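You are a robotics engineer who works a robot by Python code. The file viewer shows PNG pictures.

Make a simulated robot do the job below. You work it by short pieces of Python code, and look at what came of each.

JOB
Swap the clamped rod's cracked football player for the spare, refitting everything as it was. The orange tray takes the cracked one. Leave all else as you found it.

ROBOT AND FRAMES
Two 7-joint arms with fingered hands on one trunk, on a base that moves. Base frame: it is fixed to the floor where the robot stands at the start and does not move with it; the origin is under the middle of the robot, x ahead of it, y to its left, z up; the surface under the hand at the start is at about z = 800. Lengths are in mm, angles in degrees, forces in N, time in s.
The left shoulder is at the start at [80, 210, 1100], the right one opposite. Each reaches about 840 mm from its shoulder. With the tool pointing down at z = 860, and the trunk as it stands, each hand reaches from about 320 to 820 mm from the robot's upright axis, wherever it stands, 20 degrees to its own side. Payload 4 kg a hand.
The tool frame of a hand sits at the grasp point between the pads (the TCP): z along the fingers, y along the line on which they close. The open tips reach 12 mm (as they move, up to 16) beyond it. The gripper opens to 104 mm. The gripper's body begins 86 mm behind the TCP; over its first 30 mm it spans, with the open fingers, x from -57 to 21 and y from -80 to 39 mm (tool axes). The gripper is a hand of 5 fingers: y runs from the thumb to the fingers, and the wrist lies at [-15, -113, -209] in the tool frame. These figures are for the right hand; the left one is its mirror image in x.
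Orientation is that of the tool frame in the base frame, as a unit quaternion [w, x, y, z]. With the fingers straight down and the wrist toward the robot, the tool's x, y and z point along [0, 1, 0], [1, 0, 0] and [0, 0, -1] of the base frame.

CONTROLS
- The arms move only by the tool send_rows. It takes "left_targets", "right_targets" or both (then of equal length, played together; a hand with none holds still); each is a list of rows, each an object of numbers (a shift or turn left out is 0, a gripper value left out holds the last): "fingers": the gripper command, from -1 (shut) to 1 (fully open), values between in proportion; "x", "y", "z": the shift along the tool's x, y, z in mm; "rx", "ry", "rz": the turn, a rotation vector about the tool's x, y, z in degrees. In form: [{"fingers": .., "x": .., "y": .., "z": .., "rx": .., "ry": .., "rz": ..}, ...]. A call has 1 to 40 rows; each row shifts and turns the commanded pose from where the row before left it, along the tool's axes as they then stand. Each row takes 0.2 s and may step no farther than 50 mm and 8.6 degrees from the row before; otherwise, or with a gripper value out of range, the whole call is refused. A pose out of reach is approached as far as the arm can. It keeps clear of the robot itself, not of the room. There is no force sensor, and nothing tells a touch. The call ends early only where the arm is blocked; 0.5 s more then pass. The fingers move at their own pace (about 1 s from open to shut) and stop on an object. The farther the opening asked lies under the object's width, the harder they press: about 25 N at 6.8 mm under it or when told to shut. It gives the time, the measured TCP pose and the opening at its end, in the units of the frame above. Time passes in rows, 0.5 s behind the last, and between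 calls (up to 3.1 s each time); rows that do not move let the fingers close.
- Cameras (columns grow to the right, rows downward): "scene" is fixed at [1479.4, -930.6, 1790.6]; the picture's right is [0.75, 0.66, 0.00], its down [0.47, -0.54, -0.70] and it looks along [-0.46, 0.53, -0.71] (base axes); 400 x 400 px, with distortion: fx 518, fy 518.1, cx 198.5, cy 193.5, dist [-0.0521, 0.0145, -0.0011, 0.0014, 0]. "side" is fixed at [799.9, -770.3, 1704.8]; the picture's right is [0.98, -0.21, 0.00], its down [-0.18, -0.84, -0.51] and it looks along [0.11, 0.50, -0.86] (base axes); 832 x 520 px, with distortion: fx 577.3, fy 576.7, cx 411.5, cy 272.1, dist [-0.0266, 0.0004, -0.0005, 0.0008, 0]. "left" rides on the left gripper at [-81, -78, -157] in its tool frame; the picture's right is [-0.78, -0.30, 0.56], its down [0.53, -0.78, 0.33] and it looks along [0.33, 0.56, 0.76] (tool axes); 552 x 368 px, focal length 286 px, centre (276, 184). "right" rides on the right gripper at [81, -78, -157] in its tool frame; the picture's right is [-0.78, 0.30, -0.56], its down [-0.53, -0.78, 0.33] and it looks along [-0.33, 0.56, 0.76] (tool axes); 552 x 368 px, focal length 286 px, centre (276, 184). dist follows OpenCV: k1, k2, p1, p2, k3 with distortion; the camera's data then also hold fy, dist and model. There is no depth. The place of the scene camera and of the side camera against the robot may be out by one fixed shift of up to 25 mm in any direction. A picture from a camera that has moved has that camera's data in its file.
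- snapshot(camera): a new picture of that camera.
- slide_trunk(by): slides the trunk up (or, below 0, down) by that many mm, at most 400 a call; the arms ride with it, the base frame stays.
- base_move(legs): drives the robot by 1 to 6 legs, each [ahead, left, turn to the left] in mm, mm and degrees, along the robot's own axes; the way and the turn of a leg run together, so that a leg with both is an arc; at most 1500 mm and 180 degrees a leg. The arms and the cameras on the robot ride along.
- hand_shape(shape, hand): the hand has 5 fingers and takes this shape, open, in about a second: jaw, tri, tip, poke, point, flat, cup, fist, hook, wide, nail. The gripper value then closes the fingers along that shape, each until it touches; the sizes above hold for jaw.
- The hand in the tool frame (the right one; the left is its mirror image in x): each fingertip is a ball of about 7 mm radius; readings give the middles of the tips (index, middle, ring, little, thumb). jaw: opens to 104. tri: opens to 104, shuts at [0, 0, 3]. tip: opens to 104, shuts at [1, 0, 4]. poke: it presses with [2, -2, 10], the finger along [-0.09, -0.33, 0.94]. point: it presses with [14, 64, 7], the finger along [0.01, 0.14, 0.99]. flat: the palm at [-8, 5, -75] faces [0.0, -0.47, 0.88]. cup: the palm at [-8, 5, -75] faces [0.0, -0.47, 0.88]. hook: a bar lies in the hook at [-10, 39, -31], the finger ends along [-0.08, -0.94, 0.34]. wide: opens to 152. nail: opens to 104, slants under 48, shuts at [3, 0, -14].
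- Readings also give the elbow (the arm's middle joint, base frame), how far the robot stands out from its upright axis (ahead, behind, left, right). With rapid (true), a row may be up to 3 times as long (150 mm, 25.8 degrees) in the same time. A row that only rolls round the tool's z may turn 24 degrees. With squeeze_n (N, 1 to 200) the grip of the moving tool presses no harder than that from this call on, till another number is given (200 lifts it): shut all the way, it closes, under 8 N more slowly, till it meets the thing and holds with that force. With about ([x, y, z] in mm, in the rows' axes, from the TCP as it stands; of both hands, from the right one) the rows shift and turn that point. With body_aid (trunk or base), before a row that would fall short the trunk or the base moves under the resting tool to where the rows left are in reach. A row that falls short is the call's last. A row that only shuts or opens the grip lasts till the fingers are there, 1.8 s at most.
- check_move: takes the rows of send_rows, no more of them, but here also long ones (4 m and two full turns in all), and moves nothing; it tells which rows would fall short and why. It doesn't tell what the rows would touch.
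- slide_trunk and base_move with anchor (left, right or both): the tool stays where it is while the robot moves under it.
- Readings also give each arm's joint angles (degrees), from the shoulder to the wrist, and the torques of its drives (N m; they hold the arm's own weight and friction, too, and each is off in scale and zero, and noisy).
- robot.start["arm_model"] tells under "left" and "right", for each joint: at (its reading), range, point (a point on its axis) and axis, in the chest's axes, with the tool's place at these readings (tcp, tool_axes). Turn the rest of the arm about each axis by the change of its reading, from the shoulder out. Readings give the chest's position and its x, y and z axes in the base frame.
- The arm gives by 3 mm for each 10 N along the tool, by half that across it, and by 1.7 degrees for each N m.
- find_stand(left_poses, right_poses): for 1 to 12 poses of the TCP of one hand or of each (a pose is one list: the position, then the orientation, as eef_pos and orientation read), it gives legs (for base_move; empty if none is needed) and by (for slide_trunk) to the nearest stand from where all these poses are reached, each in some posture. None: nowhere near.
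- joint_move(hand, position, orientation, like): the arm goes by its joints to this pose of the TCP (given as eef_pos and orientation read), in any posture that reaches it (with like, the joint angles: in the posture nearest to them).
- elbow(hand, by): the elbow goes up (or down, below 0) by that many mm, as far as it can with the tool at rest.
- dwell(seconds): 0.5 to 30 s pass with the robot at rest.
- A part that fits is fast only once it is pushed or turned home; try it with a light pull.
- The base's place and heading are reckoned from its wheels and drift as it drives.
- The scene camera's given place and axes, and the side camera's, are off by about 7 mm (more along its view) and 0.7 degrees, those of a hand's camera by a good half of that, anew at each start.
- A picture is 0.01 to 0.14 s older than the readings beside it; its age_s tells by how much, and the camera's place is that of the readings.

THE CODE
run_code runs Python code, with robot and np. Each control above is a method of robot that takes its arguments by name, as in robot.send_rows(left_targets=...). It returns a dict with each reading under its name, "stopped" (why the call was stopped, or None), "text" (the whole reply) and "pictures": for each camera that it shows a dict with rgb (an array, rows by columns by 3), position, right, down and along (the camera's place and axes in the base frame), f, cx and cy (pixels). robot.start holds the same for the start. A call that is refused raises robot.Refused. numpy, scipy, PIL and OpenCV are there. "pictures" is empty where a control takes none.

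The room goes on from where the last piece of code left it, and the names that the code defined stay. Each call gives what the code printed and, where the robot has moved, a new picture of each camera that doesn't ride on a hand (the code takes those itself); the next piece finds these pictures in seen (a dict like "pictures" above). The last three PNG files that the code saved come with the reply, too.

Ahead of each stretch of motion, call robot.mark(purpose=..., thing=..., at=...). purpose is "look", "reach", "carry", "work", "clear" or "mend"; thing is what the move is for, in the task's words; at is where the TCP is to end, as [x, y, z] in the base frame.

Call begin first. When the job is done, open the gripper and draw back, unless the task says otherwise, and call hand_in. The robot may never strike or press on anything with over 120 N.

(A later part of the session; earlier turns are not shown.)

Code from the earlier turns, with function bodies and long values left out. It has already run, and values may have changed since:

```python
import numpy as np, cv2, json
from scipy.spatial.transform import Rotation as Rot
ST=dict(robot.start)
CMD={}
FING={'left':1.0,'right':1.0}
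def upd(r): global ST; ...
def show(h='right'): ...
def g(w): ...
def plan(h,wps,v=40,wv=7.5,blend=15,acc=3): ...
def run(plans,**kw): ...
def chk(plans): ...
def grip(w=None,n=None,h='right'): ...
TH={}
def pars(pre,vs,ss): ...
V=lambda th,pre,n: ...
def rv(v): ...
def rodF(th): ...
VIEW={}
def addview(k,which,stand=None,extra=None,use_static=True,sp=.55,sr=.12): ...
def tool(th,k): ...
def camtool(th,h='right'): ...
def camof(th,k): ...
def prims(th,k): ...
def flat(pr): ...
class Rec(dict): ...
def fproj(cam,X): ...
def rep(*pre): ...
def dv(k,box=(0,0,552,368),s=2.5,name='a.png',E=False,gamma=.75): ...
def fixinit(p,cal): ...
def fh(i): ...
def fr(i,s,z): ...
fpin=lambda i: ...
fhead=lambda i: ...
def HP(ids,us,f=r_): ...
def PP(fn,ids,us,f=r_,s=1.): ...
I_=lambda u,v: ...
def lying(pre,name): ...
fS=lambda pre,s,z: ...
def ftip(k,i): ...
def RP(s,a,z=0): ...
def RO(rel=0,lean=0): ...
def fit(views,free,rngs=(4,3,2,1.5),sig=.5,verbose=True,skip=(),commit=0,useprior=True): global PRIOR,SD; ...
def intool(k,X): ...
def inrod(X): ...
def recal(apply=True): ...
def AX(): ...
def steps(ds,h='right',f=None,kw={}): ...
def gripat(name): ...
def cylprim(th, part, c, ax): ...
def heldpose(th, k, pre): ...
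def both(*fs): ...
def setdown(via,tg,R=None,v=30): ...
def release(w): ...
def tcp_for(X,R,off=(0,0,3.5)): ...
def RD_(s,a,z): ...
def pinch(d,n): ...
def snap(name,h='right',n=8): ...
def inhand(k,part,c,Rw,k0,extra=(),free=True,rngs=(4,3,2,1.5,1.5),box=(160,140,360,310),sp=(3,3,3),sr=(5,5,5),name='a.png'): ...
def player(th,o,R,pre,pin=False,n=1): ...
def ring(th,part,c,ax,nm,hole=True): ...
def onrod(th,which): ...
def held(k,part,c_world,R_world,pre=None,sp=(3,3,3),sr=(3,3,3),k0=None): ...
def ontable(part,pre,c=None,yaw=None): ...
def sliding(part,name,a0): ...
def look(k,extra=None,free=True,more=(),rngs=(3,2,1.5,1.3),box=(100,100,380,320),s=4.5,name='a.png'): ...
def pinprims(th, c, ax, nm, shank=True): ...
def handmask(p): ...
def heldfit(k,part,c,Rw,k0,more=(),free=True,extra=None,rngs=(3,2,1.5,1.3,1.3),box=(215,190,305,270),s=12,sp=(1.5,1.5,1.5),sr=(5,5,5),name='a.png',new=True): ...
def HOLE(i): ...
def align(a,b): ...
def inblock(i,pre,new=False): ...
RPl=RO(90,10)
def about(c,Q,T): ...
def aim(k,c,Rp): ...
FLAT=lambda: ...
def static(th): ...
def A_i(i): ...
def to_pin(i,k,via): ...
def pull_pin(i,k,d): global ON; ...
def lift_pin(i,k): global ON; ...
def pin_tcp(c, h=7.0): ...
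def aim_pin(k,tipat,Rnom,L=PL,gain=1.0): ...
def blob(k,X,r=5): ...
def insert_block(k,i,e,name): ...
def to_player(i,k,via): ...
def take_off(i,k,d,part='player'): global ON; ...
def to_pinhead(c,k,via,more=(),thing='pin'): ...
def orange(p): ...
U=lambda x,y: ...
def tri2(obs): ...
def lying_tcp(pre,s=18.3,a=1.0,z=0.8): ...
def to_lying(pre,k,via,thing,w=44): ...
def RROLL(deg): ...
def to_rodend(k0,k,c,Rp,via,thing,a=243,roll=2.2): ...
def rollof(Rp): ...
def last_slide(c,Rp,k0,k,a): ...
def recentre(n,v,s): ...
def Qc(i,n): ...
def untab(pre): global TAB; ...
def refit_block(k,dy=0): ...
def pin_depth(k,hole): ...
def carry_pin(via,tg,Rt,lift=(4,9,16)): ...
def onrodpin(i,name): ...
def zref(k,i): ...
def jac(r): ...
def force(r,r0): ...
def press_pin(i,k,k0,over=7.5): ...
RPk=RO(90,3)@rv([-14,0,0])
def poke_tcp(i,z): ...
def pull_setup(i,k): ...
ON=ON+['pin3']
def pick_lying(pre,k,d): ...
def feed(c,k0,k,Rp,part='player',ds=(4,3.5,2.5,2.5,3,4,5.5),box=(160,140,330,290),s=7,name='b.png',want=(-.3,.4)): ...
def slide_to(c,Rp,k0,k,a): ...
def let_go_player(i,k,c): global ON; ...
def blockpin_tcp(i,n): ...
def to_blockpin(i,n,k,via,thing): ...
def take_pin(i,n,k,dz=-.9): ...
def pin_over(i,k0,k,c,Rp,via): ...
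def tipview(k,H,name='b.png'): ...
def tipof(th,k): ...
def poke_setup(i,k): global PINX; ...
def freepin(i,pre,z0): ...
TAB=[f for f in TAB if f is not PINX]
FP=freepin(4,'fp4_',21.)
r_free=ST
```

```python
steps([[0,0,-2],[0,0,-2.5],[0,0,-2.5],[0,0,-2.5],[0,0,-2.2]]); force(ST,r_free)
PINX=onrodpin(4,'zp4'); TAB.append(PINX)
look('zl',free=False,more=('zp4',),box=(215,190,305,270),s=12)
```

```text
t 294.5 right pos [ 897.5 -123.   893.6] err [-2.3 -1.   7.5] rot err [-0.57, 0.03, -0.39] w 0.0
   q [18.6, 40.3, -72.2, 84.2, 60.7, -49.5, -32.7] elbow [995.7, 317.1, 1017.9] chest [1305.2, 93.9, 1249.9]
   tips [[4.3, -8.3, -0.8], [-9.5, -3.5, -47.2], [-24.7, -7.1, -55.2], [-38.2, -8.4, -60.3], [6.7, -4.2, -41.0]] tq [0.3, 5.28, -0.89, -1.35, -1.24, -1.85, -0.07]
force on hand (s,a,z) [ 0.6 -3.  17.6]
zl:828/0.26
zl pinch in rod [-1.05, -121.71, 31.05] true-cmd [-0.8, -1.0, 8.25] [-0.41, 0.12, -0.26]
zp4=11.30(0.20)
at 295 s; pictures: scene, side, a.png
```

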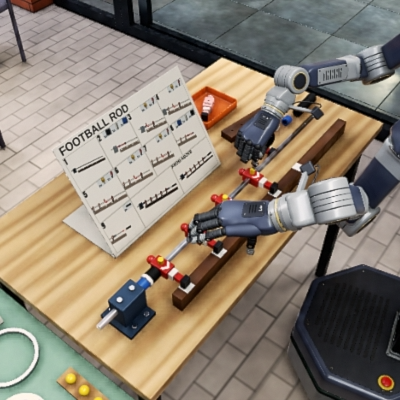

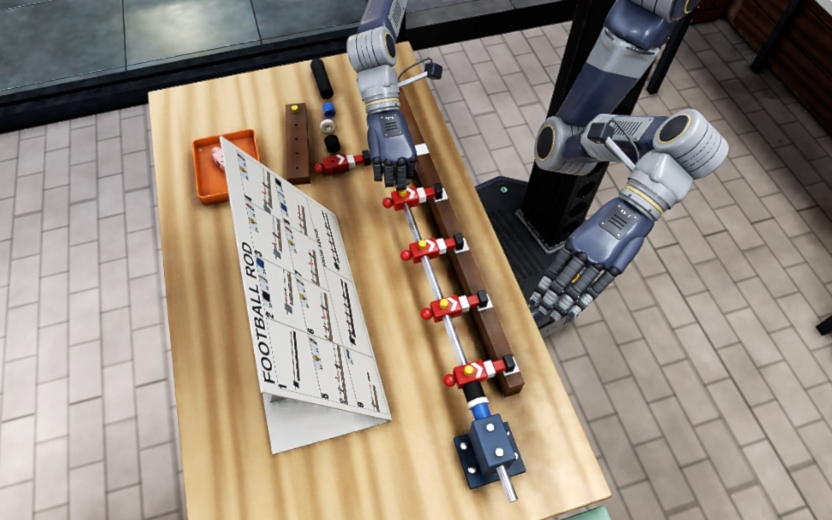

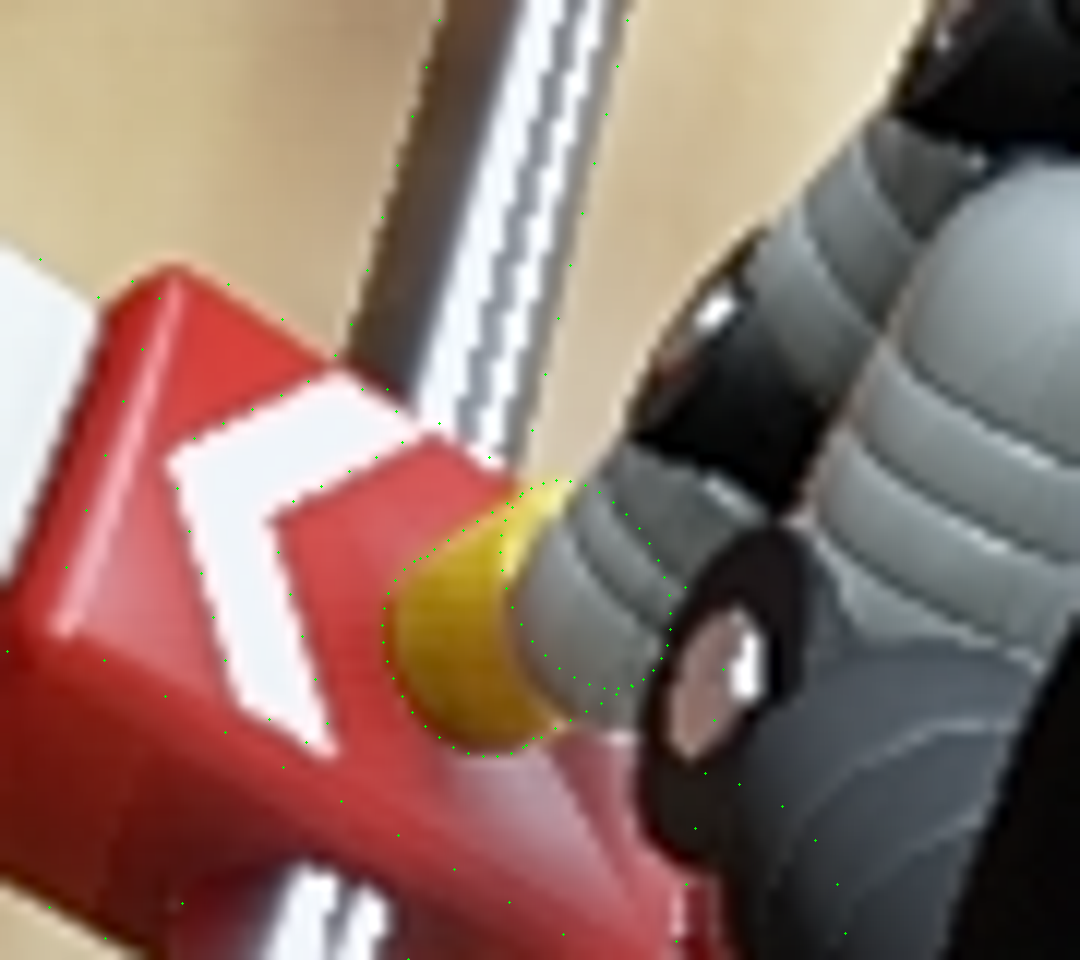

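```python
def light_pull(i,k):
    r0=ST; grip(None,3); look(k+'a',free=False,more=('zp%d'%i,),name=None); r0=ST
    steps([[0,0,1.2],[0,0,1.4],[0,0,1.4]]); force(ST,r0)
    look(k+'b',free=False,more=('zp%d'%i,),box=(215,190,305,270),s=12,name='b.png')
TH['zp4']=12.6
pull_setup(4,'zm')
if TH['zp4']<13.1: light_pull(4,'zn')
```

```text
t 296.2 right pos [ 899.2 -123.1  905.6] err [-0.9 -0.3 -2.2] rot err [0.22, 0.17, -0.07] w 0.0
   q [12.0, 46.6, -73.1, 87.7, 46.6, -58.7, -17.9] elbow [965.3, 294.9, 1035.7] chest [1304.3, 93.6, 1250.2]
   tips [[2.3, -0.1, 2.9], [-9.5, -3.5, -47.2], [-24.7, -7.1, -55.2], [-38.2, -8.4, -60.3], [5.7, -3.1, -40.9]] tq [-0.75, 9.91, 3.71, 4.57, 0.17, 0.89, 0.24]
t 299.2 right pos [ 898.  -124.2  881. ] err [-2.1 -1.4 -3.8] rot err [0.11, 0.17, -0.06] w 27.2
   q [12.6, 44.7, -75.2, 85.3, 45.8, -55.0, -19.3] elbow [970.5, 297.7, 1035.0] chest [1304.5, 93.8, 1250.3]
   tips [[1.0, 16.7, 3.4], [-8.3, -4.2, -47.9], [-24.4, -6.4, -56.0], [-35.9, -7.9, -63.0], [-0.6, -17.0, 1.7]] tq [-0.47, 8.91, 3.73, 4.66, 0.04, 0.92, 0.24]
zm:789/0.22
zm pinch in rod [-1.71, -120.27, 19.66] true-cmd [-1.26, 0.55, -1.8] [0.16, 0.26, -0.09]
zp4=12.31(0.14)
t 299.9 right pos [ 899.5 -122.6  883.1] err [-0.6  0.2 -1.7] rot err [0.22, 0.17, -0.07] w 19.8
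   q [12.6, 44.8, -75.1, 85.3, 45.9, -55.2, -19.3] elbow [972.2, 296.0, 1033.6] chest [1304.6, 93.7, 1250.3]
   tips [[0.1, 15.6, 3.0], [-9.1, -3.8, -54.6], [-25.3, -6.7, -62.2], [-35.9, -7.4, -68.0], [-0.1, -15.0, 2.3]] tq [-0.36, 9.64, 3.24, 4.5, -0.01, 0.61, 0.27]
zna:772/0.26
zna pinch in rod [-1.5, -120.15, 20.62] true-cmd [-1.06, 0.67, -0.84] [0.24, 0.23, -0.08]
zp4=12.56(0.17)
t 301.1 right pos [ 898.  -122.4  886.4] err [-2.1  0.4 -2.4] rot err [0.22, 0.17, -0.07] w 13.3
   q [12.7, 45.0, -75.0, 85.7, 46.0, -55.6, -19.2] elbow [969.7, 297.4, 1033.7] chest [1304.4, 93.7, 1250.2]
   tips [[1.3, 11.7, 3.5], [-9.2, -3.2, -54.2], [-24.8, -6.2, -61.3], [-36.4, -7.2, -67.6], [0.2, -13.2, 2.5]] tq [-0.42, 9.9, 3.92, 5.24, 0.09, 1.09, 0.28]
force on hand (s,a,z) [ 0.   1.1 -1.8]
znb:764/0.26
znb pinch in rod [-2.06, -119.95, 23.15] true-cmd [-1.61, 0.87, -2.3] [0.22, 0.2, -0.08]
zp4=12.41(0.17)
at 301 s; pictures: scene, side, a.png, b.png
```

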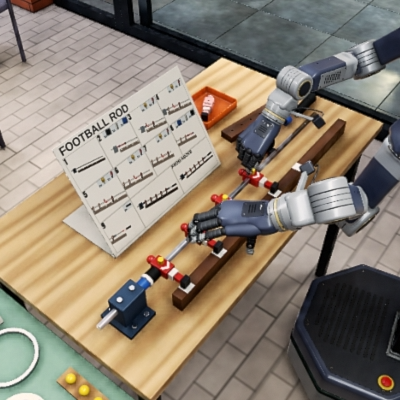

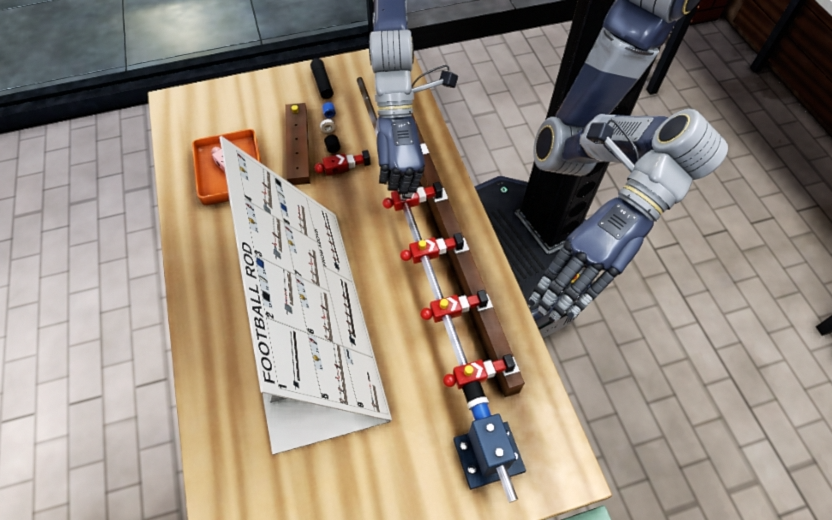

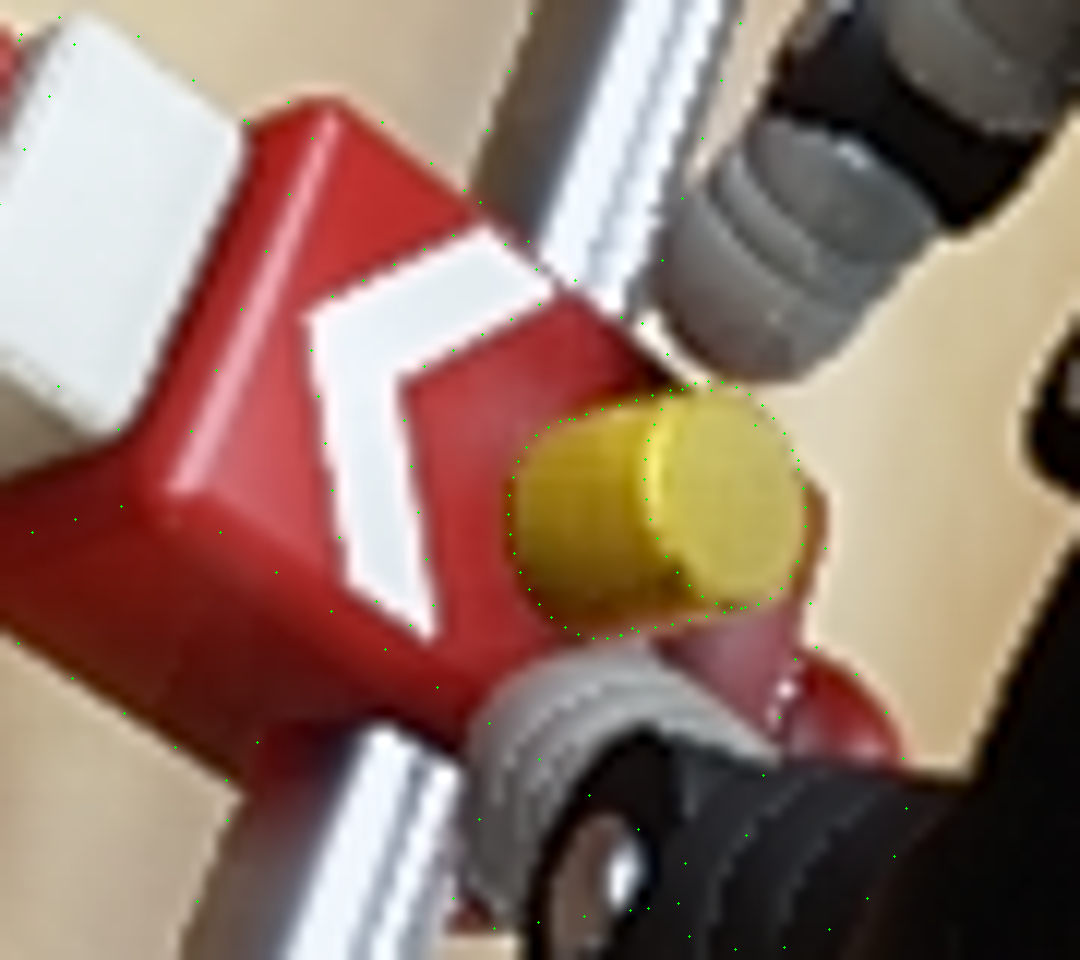

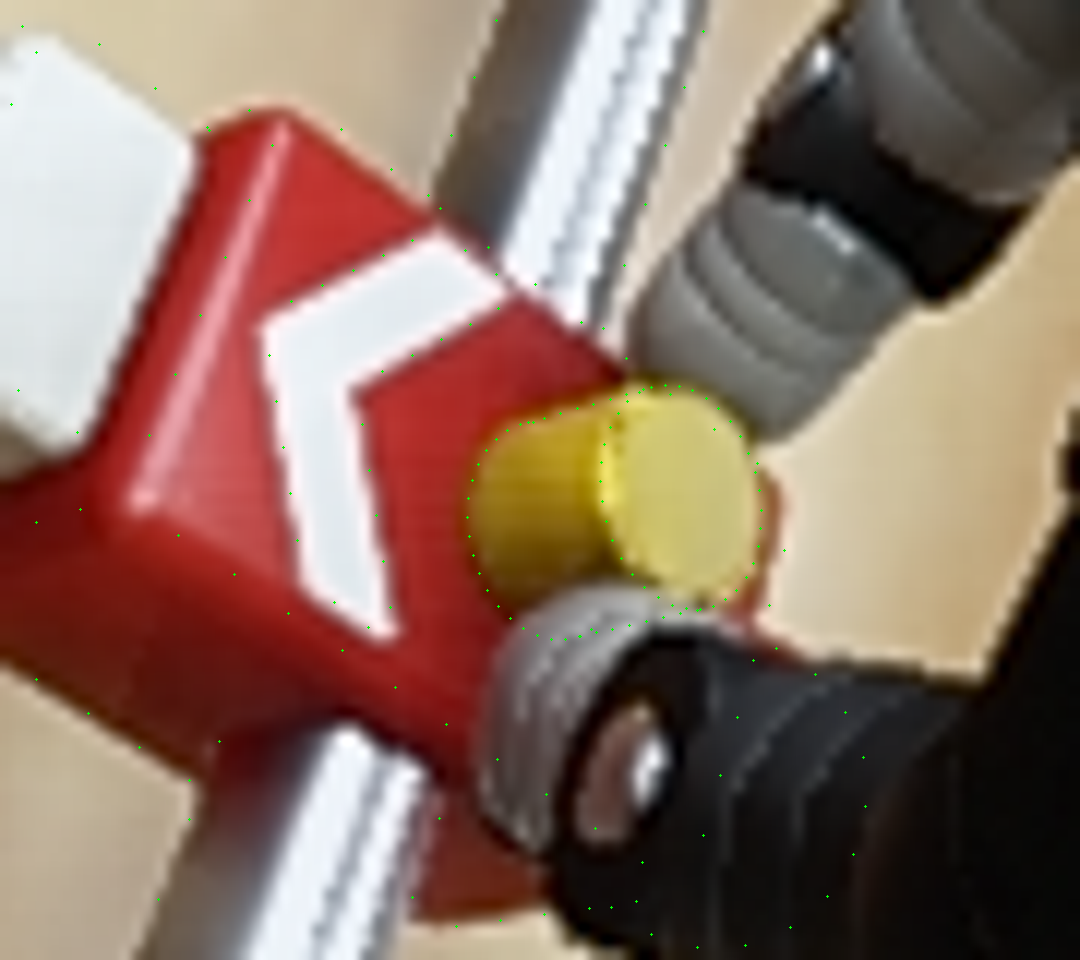

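```python
r0=ST; steps([[0,0,1.3],[0,0,1.3]]); force(ST,r0)
look('zo',free=False,more=('zp4',),box=(215,190,305,270),s=12,name='c.png')
if TH['zp4']<13.1:
    TAB=[f for f in TAB if f is not PINX]; ON=ON+['pin4']
    robot.mark(purpose='clear',thing="player 4's pin",at=(CMD['right'][0]+[0,0,30]).tolist())
    p0,R0=CMD['right']
    run({'right':[(p0,R0,g(20))]},squeeze_n=15)
    d=to_lying('S5','A',[(p0+[0,0,14],R0,30),(p0+[-20,30,24],RPl,40)],'player 5',w=40); print(d)
```

```text
t 301.8 right pos [ 898.9 -122.8  888.5] err [-1.2 -0.  -2.9] rot err [0.22, 0.17, -0.07] w 14.9
   q [12.7, 45.2, -74.8, 86.1, 46.0, -56.0, -18.9] elbow [971.9, 294.9, 1032.2] chest [1304.2, 93.6, 1250.2]
   tips [[0.4, 12.1, 3.0], [-9.2, -3.2, -54.2], [-24.8, -6.2, -61.3], [-36.4, -7.2, -67.6], [0.4, -12.7, 1.6]] tq [-0.25, 10.3, 4.44, 5.74, 0.26, 1.08, 0.31]
force on hand (s,a,z) [-0.7 -1.3 -2.2]
zo:774/0.23
zo pinch in rod [-1.9, -119.87, 25.91] true-cmd [-1.46, 0.95, -2.15] [0.23, 0.21, -0.07]
zp4=12.22(0.16)
t 305.6 right pos [810.6  35.4 838.9] err [-1.9  1.  -0.3] rot err [0.18, 0.21, -0.11] w 41.5
   q [41.0, 41.3, -79.5, 83.6, 59.7, -58.4, -49.2] elbow [1015.7, 390.8, 1023.4] chest [1304.6, 93.9, 1250.6]
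   tips [[0.2, 26.3, 3.0], [-7.7, -4.0, -47.3], [-25.4, -7.1, -54.8], [-36.9, -8.5, -62.3], [-0.4, -26.5, 2.7]] tq [-0.55, 8.65, 3.68, 5.28, 0.47, 0.7, 0.27]
Aa:441/0.20
Aa pinch in rod [-85.02, 41.04, -25.33] true-cmd [-1.55, 1.95, -1.24] [0.01, 0.42, -0.12]
S50=793.81(0.08) S51=33.42(0.11) S52=1.05(0.13)
[  1.8  -2.1 -20.8]
t 306.8 right pos [812.1  32.2 815.8] err [-2.2 -0.2 -2.7] rot err [0.18, 0.21, -0.26] w 41.5
   q [40.4, 39.4, -80.1, 80.8, 59.1, -56.0, -51.2] elbow [1023.3, 379.1, 1016.6] chest [1304.6, 93.9, 1250.6]
   tips [[0.2, 26.3, 3.0], [-7.7, -4.0, -47.3], [-25.4, -7.1, -54.8], [-36.9, -8.5, -62.3], [-0.4, -26.5, 2.7]] tq [-0.86, 8.49, 3.02, 5.7, 0.35, 0.8, 0.27]
Ab:375/0.18
Ab pinch in rod [-83.55, 37.85, -46.11] true-cmd [-1.8, 0.87, -1.26] [0.09, 0.39, -0.27]
S50=793.66(0.08) S51=33.33(0.13) S52=1.09(0.15)
[0.1 1.  0. ]
at 307 s; pictures: scene, side, c.png, b.png, a.png
```

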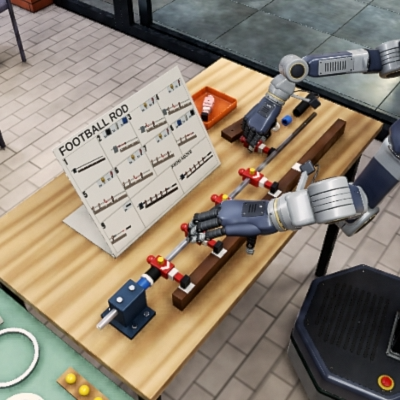

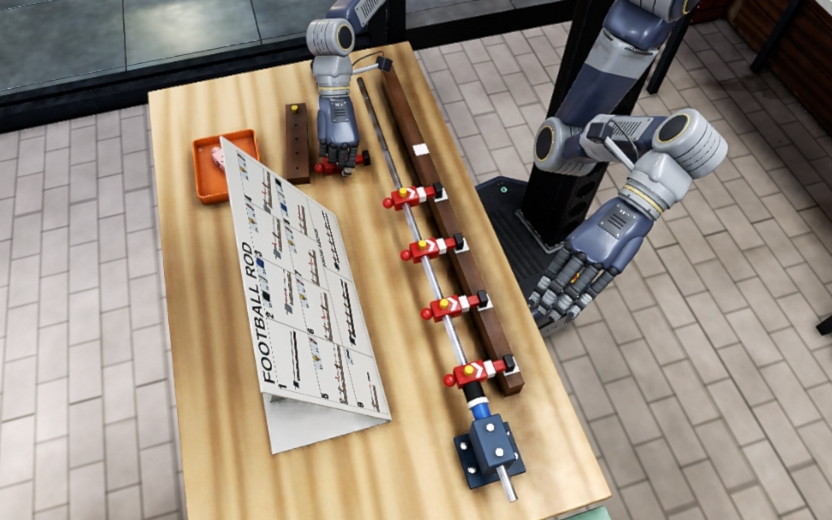

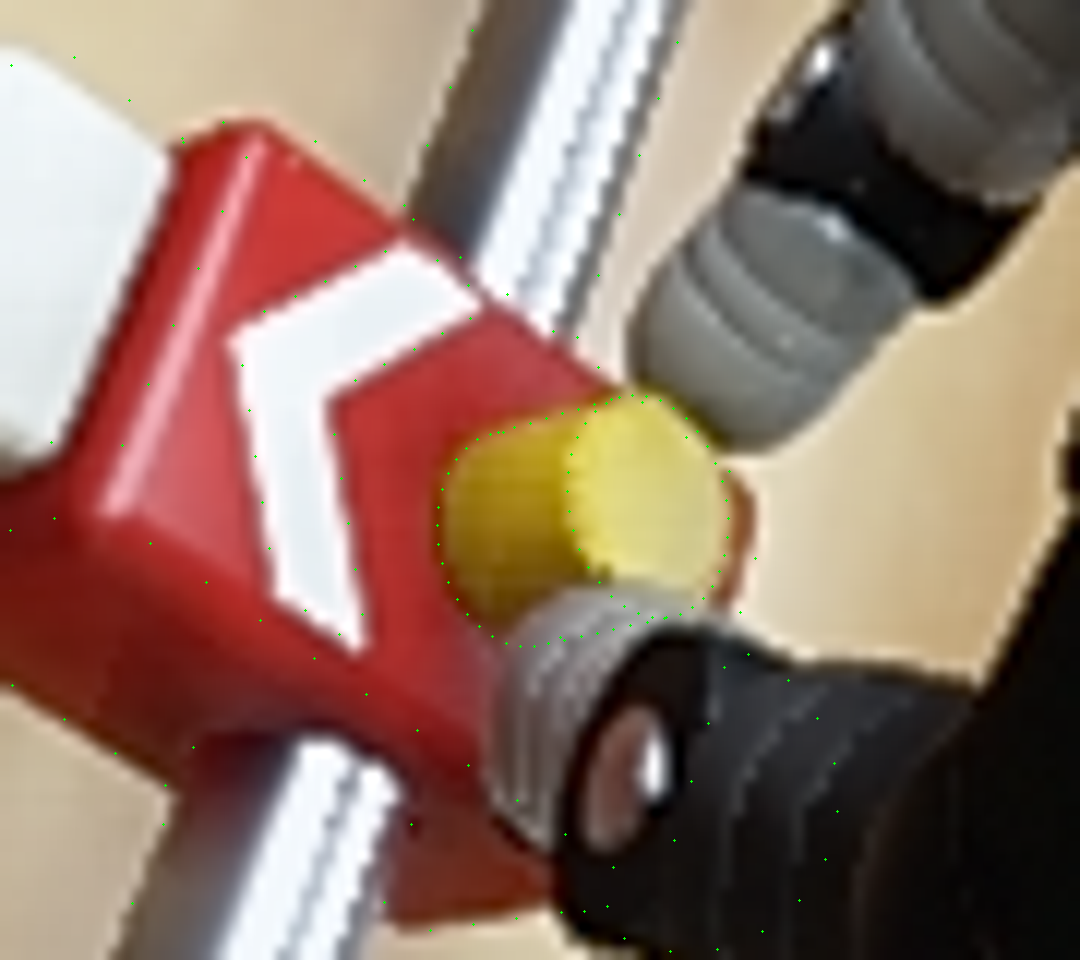

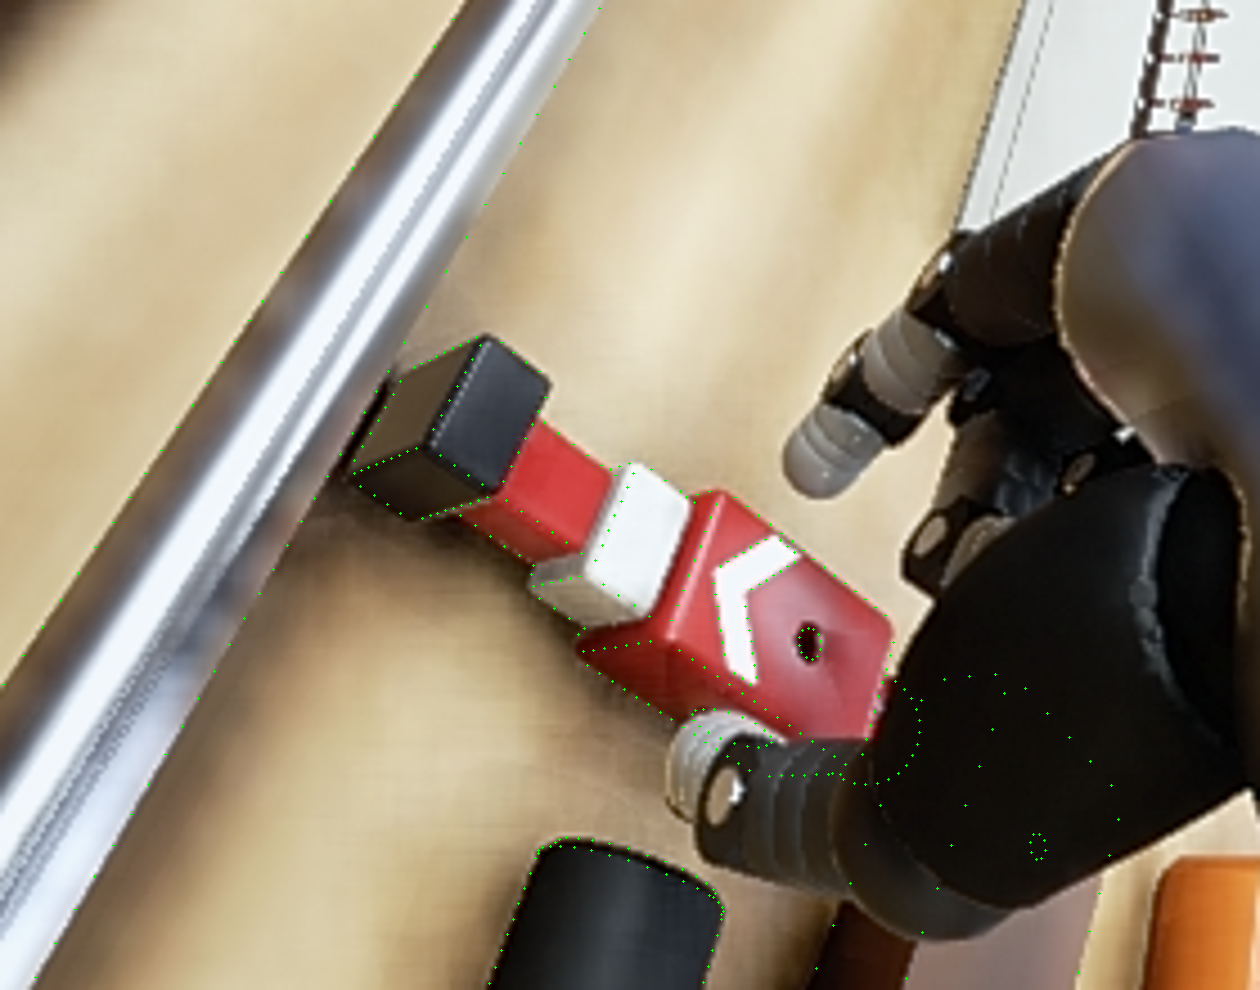

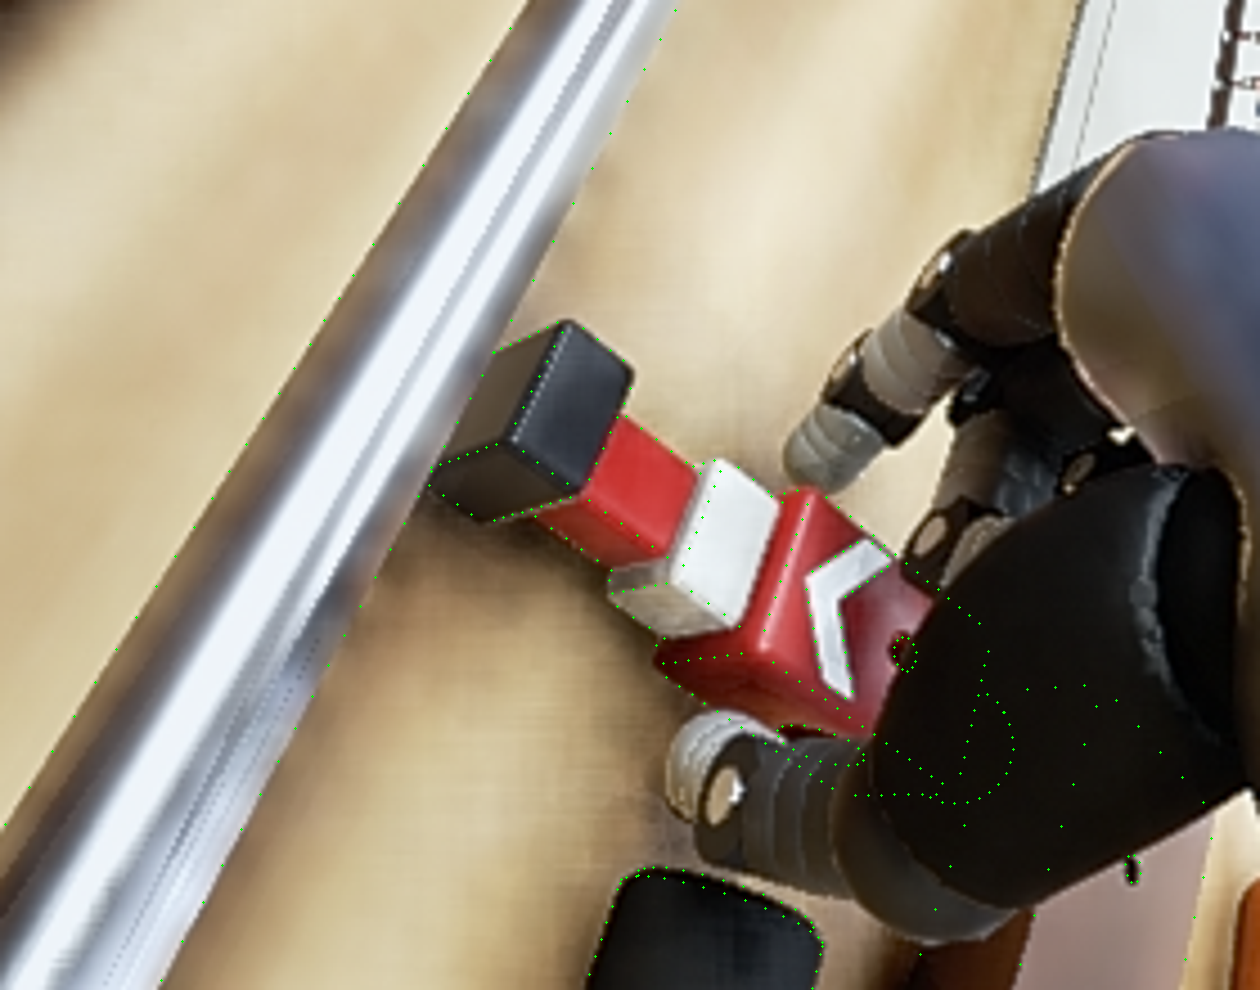

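```python
c,Rp=pick_lying('S5','Ac',np.array([0,0,0.]))
x=V(TH,'h_Ac_',6)
p0,R0=CMD['right']; via=[(p0+[0,0,16],R0),(p0+[0,12,62],R0),(p0+[16,66,80],R0)]
tg,Rt=aim('Ac',RP(0,243,0),RROLL(2.2)); r=chk({'right':plan('right',via+[(tg+RD_(-14,12,26),Rt),(tg,Rt)],v=32)})
if 22<ST['right_gripper_width']<31 and abs(x[0]+18)<2.5 and np.abs(x[3:]).max()<4 and 'every row' in r['text']:
    c,Rp=to_rodend('Ac','Ad',c,Rp,via,'player 5')
```

```text
t 308.1 right pos [812.   32.1 815.9] err [-2.3 -0.3 -2.6] rot err [0.17, 0.21, -0.38] w 29.6
   q [40.4, 39.4, -80.1, 80.8, 59.0, -56.0, -51.1] elbow [1023.3, 379.1, 1016.6] chest [1304.5, 93.9, 1250.6]
   tips [[0.0, 19.4, 2.8], [-8.0, -4.0, -50.3], [-25.0, -7.1, -57.3], [-36.5, -7.9, -63.8], [0.0, -20.9, 3.0]] tq [-0.48, 8.24, 3.44, 5.56, 0.43, 0.82, 0.25]
removed 1
Ac:422/0.24
h_Ac_0=-16.82(0.23) h_Ac_1=0.68(0.22) h_Ac_2=7.63(0.33) h_Ac_3=0.83(0.44) h_Ac_4=-1.19(0.33) h_Ac_5=0.81(0.23)
part in rod [-100.92, 37.26, -46.96] rot [ 0.7 -1.   0.3] true-cmd [-1.87, 0.69, -1.09]
check: every row is in reach
right fingertips at the last pose, as now bent (base frame): [[906.0, 222.0, 860.0], [907.0, 246.0, 914.0], [891.0, 249.0, 924.0], [882.0, 250.0, 932.0], [906.0, 262.0, 861.0]]
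t 310.9 right pos [904.1 242.2 863.5] err [-3.2  0.7 -1.2] rot err [0.09, 0.17, 0.21] w 28.1
   q [103.7, 37.3, -100.5, 108.1, 70.2, -78.3, -75.9] elbow [1201.7, 464.3, 1014.1] chest [1305.1, 94.4, 1251.0]
   tips [[0.8, 19.9, 4.7], [-7.7, -3.5, -58.2], [-25.3, -5.2, -66.7], [-37.2, -5.4, -70.8], [0.0, -18.4, 1.6]] tq [-0.25, 4.73, 3.2, 5.62, 0.76, 0.45, 0.32]
Ad:549/0.20
h_Ad_0=-16.78(0.14) h_Ad_1=1.81(0.19) h_Ad_2=7.96(0.29) h_Ad_3=0.95(0.41) h_Ad_4=0.41(0.24) h_Ad_5=0.05(0.19)
part in rod [-1.78, 242.61, -1.35] rot [ 1.1 -1.5  0.3] true-cmd [-1.73, 0.8, -1.11]
at 311 s; pictures: scene, side, b.png, a.png
```

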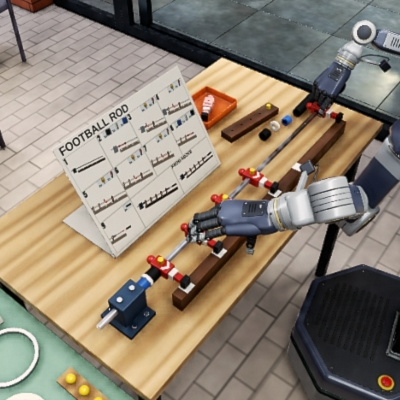

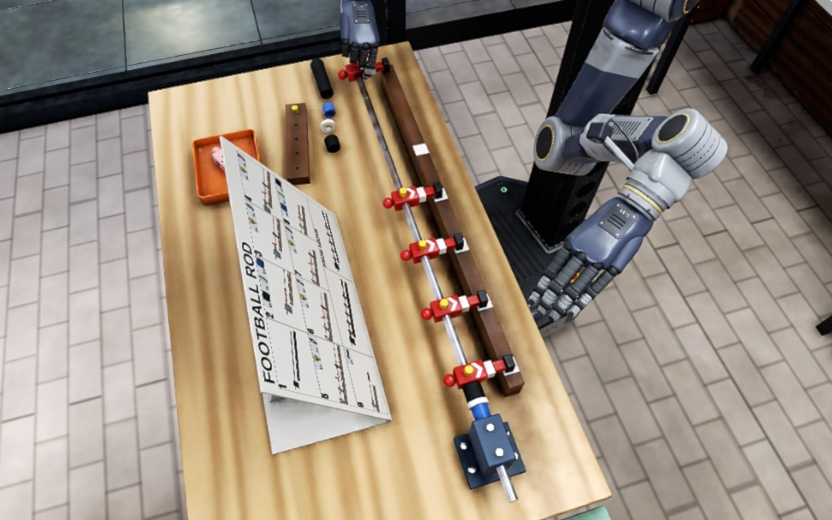

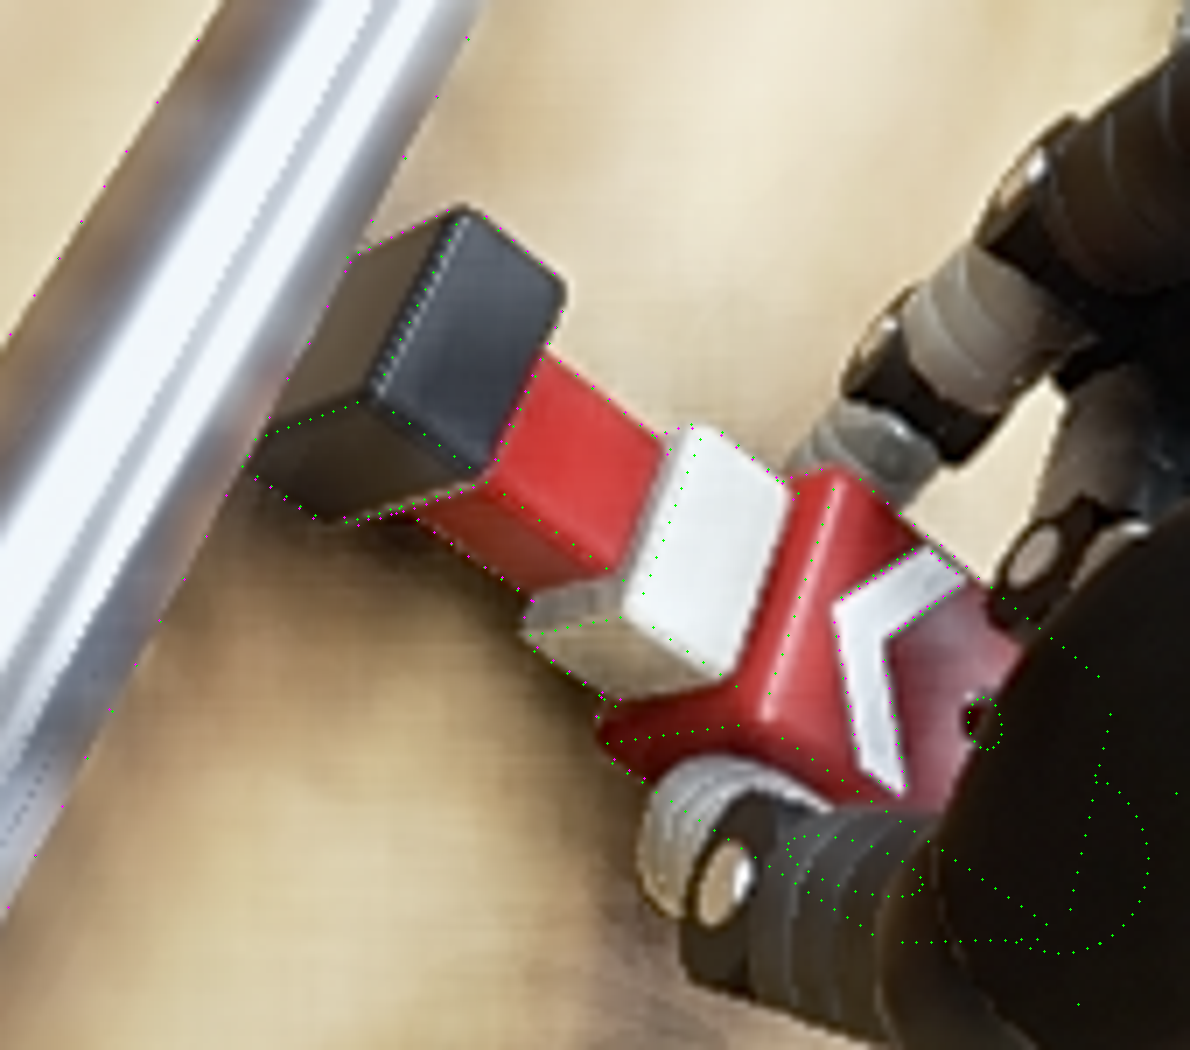

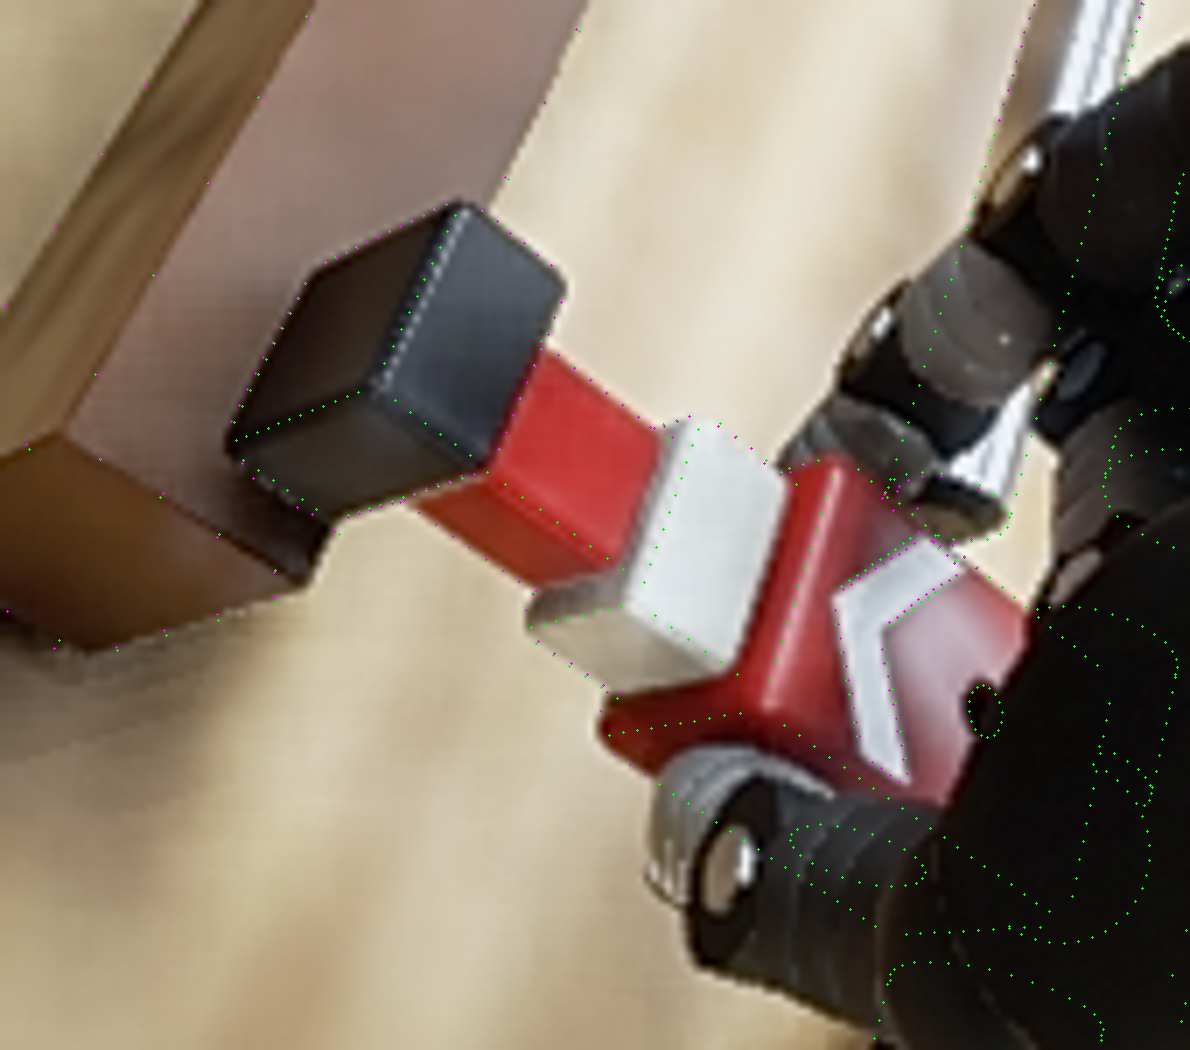

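```python
robot.mark(purpose='work',thing='player 5: slide it onto the rod',at=(CMD['right'][0]+AX()*(-242)).tolist())
def approach(c,Rp,k0,k,part,da,gain=.95,rot=True,box=(160,140,330,290),s=7,name='b.png',**kw):
    e=inrod(c); Rr=rodF(TH)[1]; w=np.degrees(Rot.from_matrix(Rr.T@Rp).as_rotvec()); ax=Rr.T@Rp[:,1]
    Q=Rr@rv(.8*np.degrees(np.cross(ax,[0,1,0])))@Rr.T if rot else np.eye(3)
    p1,R1=about(c,Q,CMD['right']); p1=p1+RD_(-e[0]*gain,0,-e[2]*gain)
    run({'right':[(p1+AX()*da*.5,R1,None),(p1+AX()*da,R1,None)]}); show()
    return heldfit(k,part,c,Rp,k0,box=box,s=s,name=name,**kw)
c,Rp=approach(c,Rp,'Ad','Ae','player',-6.5)
if np.linalg.norm(inrod(c)[[0,2]])<1.2:
    a0=inrod(c)[1]; tc=rodF(TH)[1].T@(tool(TH,'Ae')[0]-CMD['right'][0])
    c,Rp=feed(c,'Ae','Af',Rp,ds=(2,2.5,2.5,3,4,5),want=(tc[0],tc[2]),name='c.png')
    if abs(inrod(c)[1]-(a0-19))<2 and np.linalg.norm(inrod(c)[[0,2]])<1.5:
        c,Rp=slide_to(c,Rp,'Af','Ag',-.2)
```

```text
t 311.8 right pos [907.2 234.3 863.5] err [-2.  -0.8 -2.5] rot err [0.2, 0.19, -0.08] w 28.0
   q [104.3, 36.6, -101.5, 108.9, 69.6, -77.8, -74.8] elbow [1202.5, 461.0, 1010.9] chest [1304.4, 94.7, 1249.4]
   tips [[0.1, 20.6, 3.5], [-7.7, -3.5, -58.2], [-24.5, -3.6, -64.8], [-37.2, -5.4, -70.8], [1.1, -19.5, 1.9]] tq [-0.42, 3.92, 2.44, 5.27, 0.82, 0.46, 0.26]
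Ae:587/0.20
h_Ae_0=-16.60(0.14) h_Ae_1=1.04(0.18) h_Ae_2=8.07(0.29) h_Ae_3=-1.04(0.42) h_Ae_4=-0.18(0.24) h_Ae_5=-2.47(0.20)
part in rod [0.36, 236.18, -0.24] rot [-0.7 -1.7 -2.7] true-cmd [-1.45, 0.0, -1.13]
trim -0.36284762905591084 0.23601548346355258
t 313.4 right pos [908.  217.1 863.6] err [-1.4  1.  -2.6] rot err [0.2, 0.31, -0.08] w 27.6
   q [102.3, 35.1, -102.5, 109.8, 67.0, -76.7, -71.9] elbow [1195.7, 457.5, 1004.7] chest [1304.4, 94.5, 1249.4]
   tips [[0.1, 20.6, 3.5], [-7.7, -3.5, -58.2], [-24.5, -3.6, -64.8], [-37.2, -5.4, -70.8], [1.1, -19.5, 1.9]] tq [-0.32, 3.65, 2.89, 5.48, 0.75, 0.47, 0.26]
Af:667/0.21
h_Af_0=-16.73(0.14) h_Af_1=1.04(0.19) h_Af_2=8.31(0.28) h_Af_3=0.47(0.41) h_Af_4=0.06(0.24) h_Af_5=-0.05(0.19)
part in rod [0.11, 217.61, -0.85] rot [-0.2 -1.7 -2.8] true-cmd [-1.17, 0.42, -1.75]
t 316.1 right pos [915.1  -2.4 865.2] err [-0.6 -0.8 -1.1] rot err [0.02, 0.05, 0.04] w 27.6
   q [45.3, 24.0, -82.7, 103.5, 38.1, -67.7, -37.6] elbow [1090.9, 362.1, 975.0] chest [1303.7, 93.6, 1249.4]
   tips [[0.1, 20.6, 3.5], [-7.7, -3.5, -58.2], [-24.5, -3.6, -64.8], [-37.2, -5.4, -70.8], [1.1, -19.5, 1.9]] tq [0.38, 4.29, 2.27, 6.3, 0.32, 1.17, 0.24]
Ag:759/0.26
h_Ag_0=-16.73(0.14) h_Ag_1=1.11(0.18) h_Ag_2=8.65(0.27) h_Ag_3=0.46(0.40) h_Ag_4=-1.88(0.23) h_Ag_5=0.89(0.18)
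part in rod [0.25, -0.31, 0.62] rot [ 0.1 -2.2 -1.8] true-cmd [-0.93, 0.42, -0.53]
at 316 s; pictures: scene, side, b.png, c.png, a.png
```

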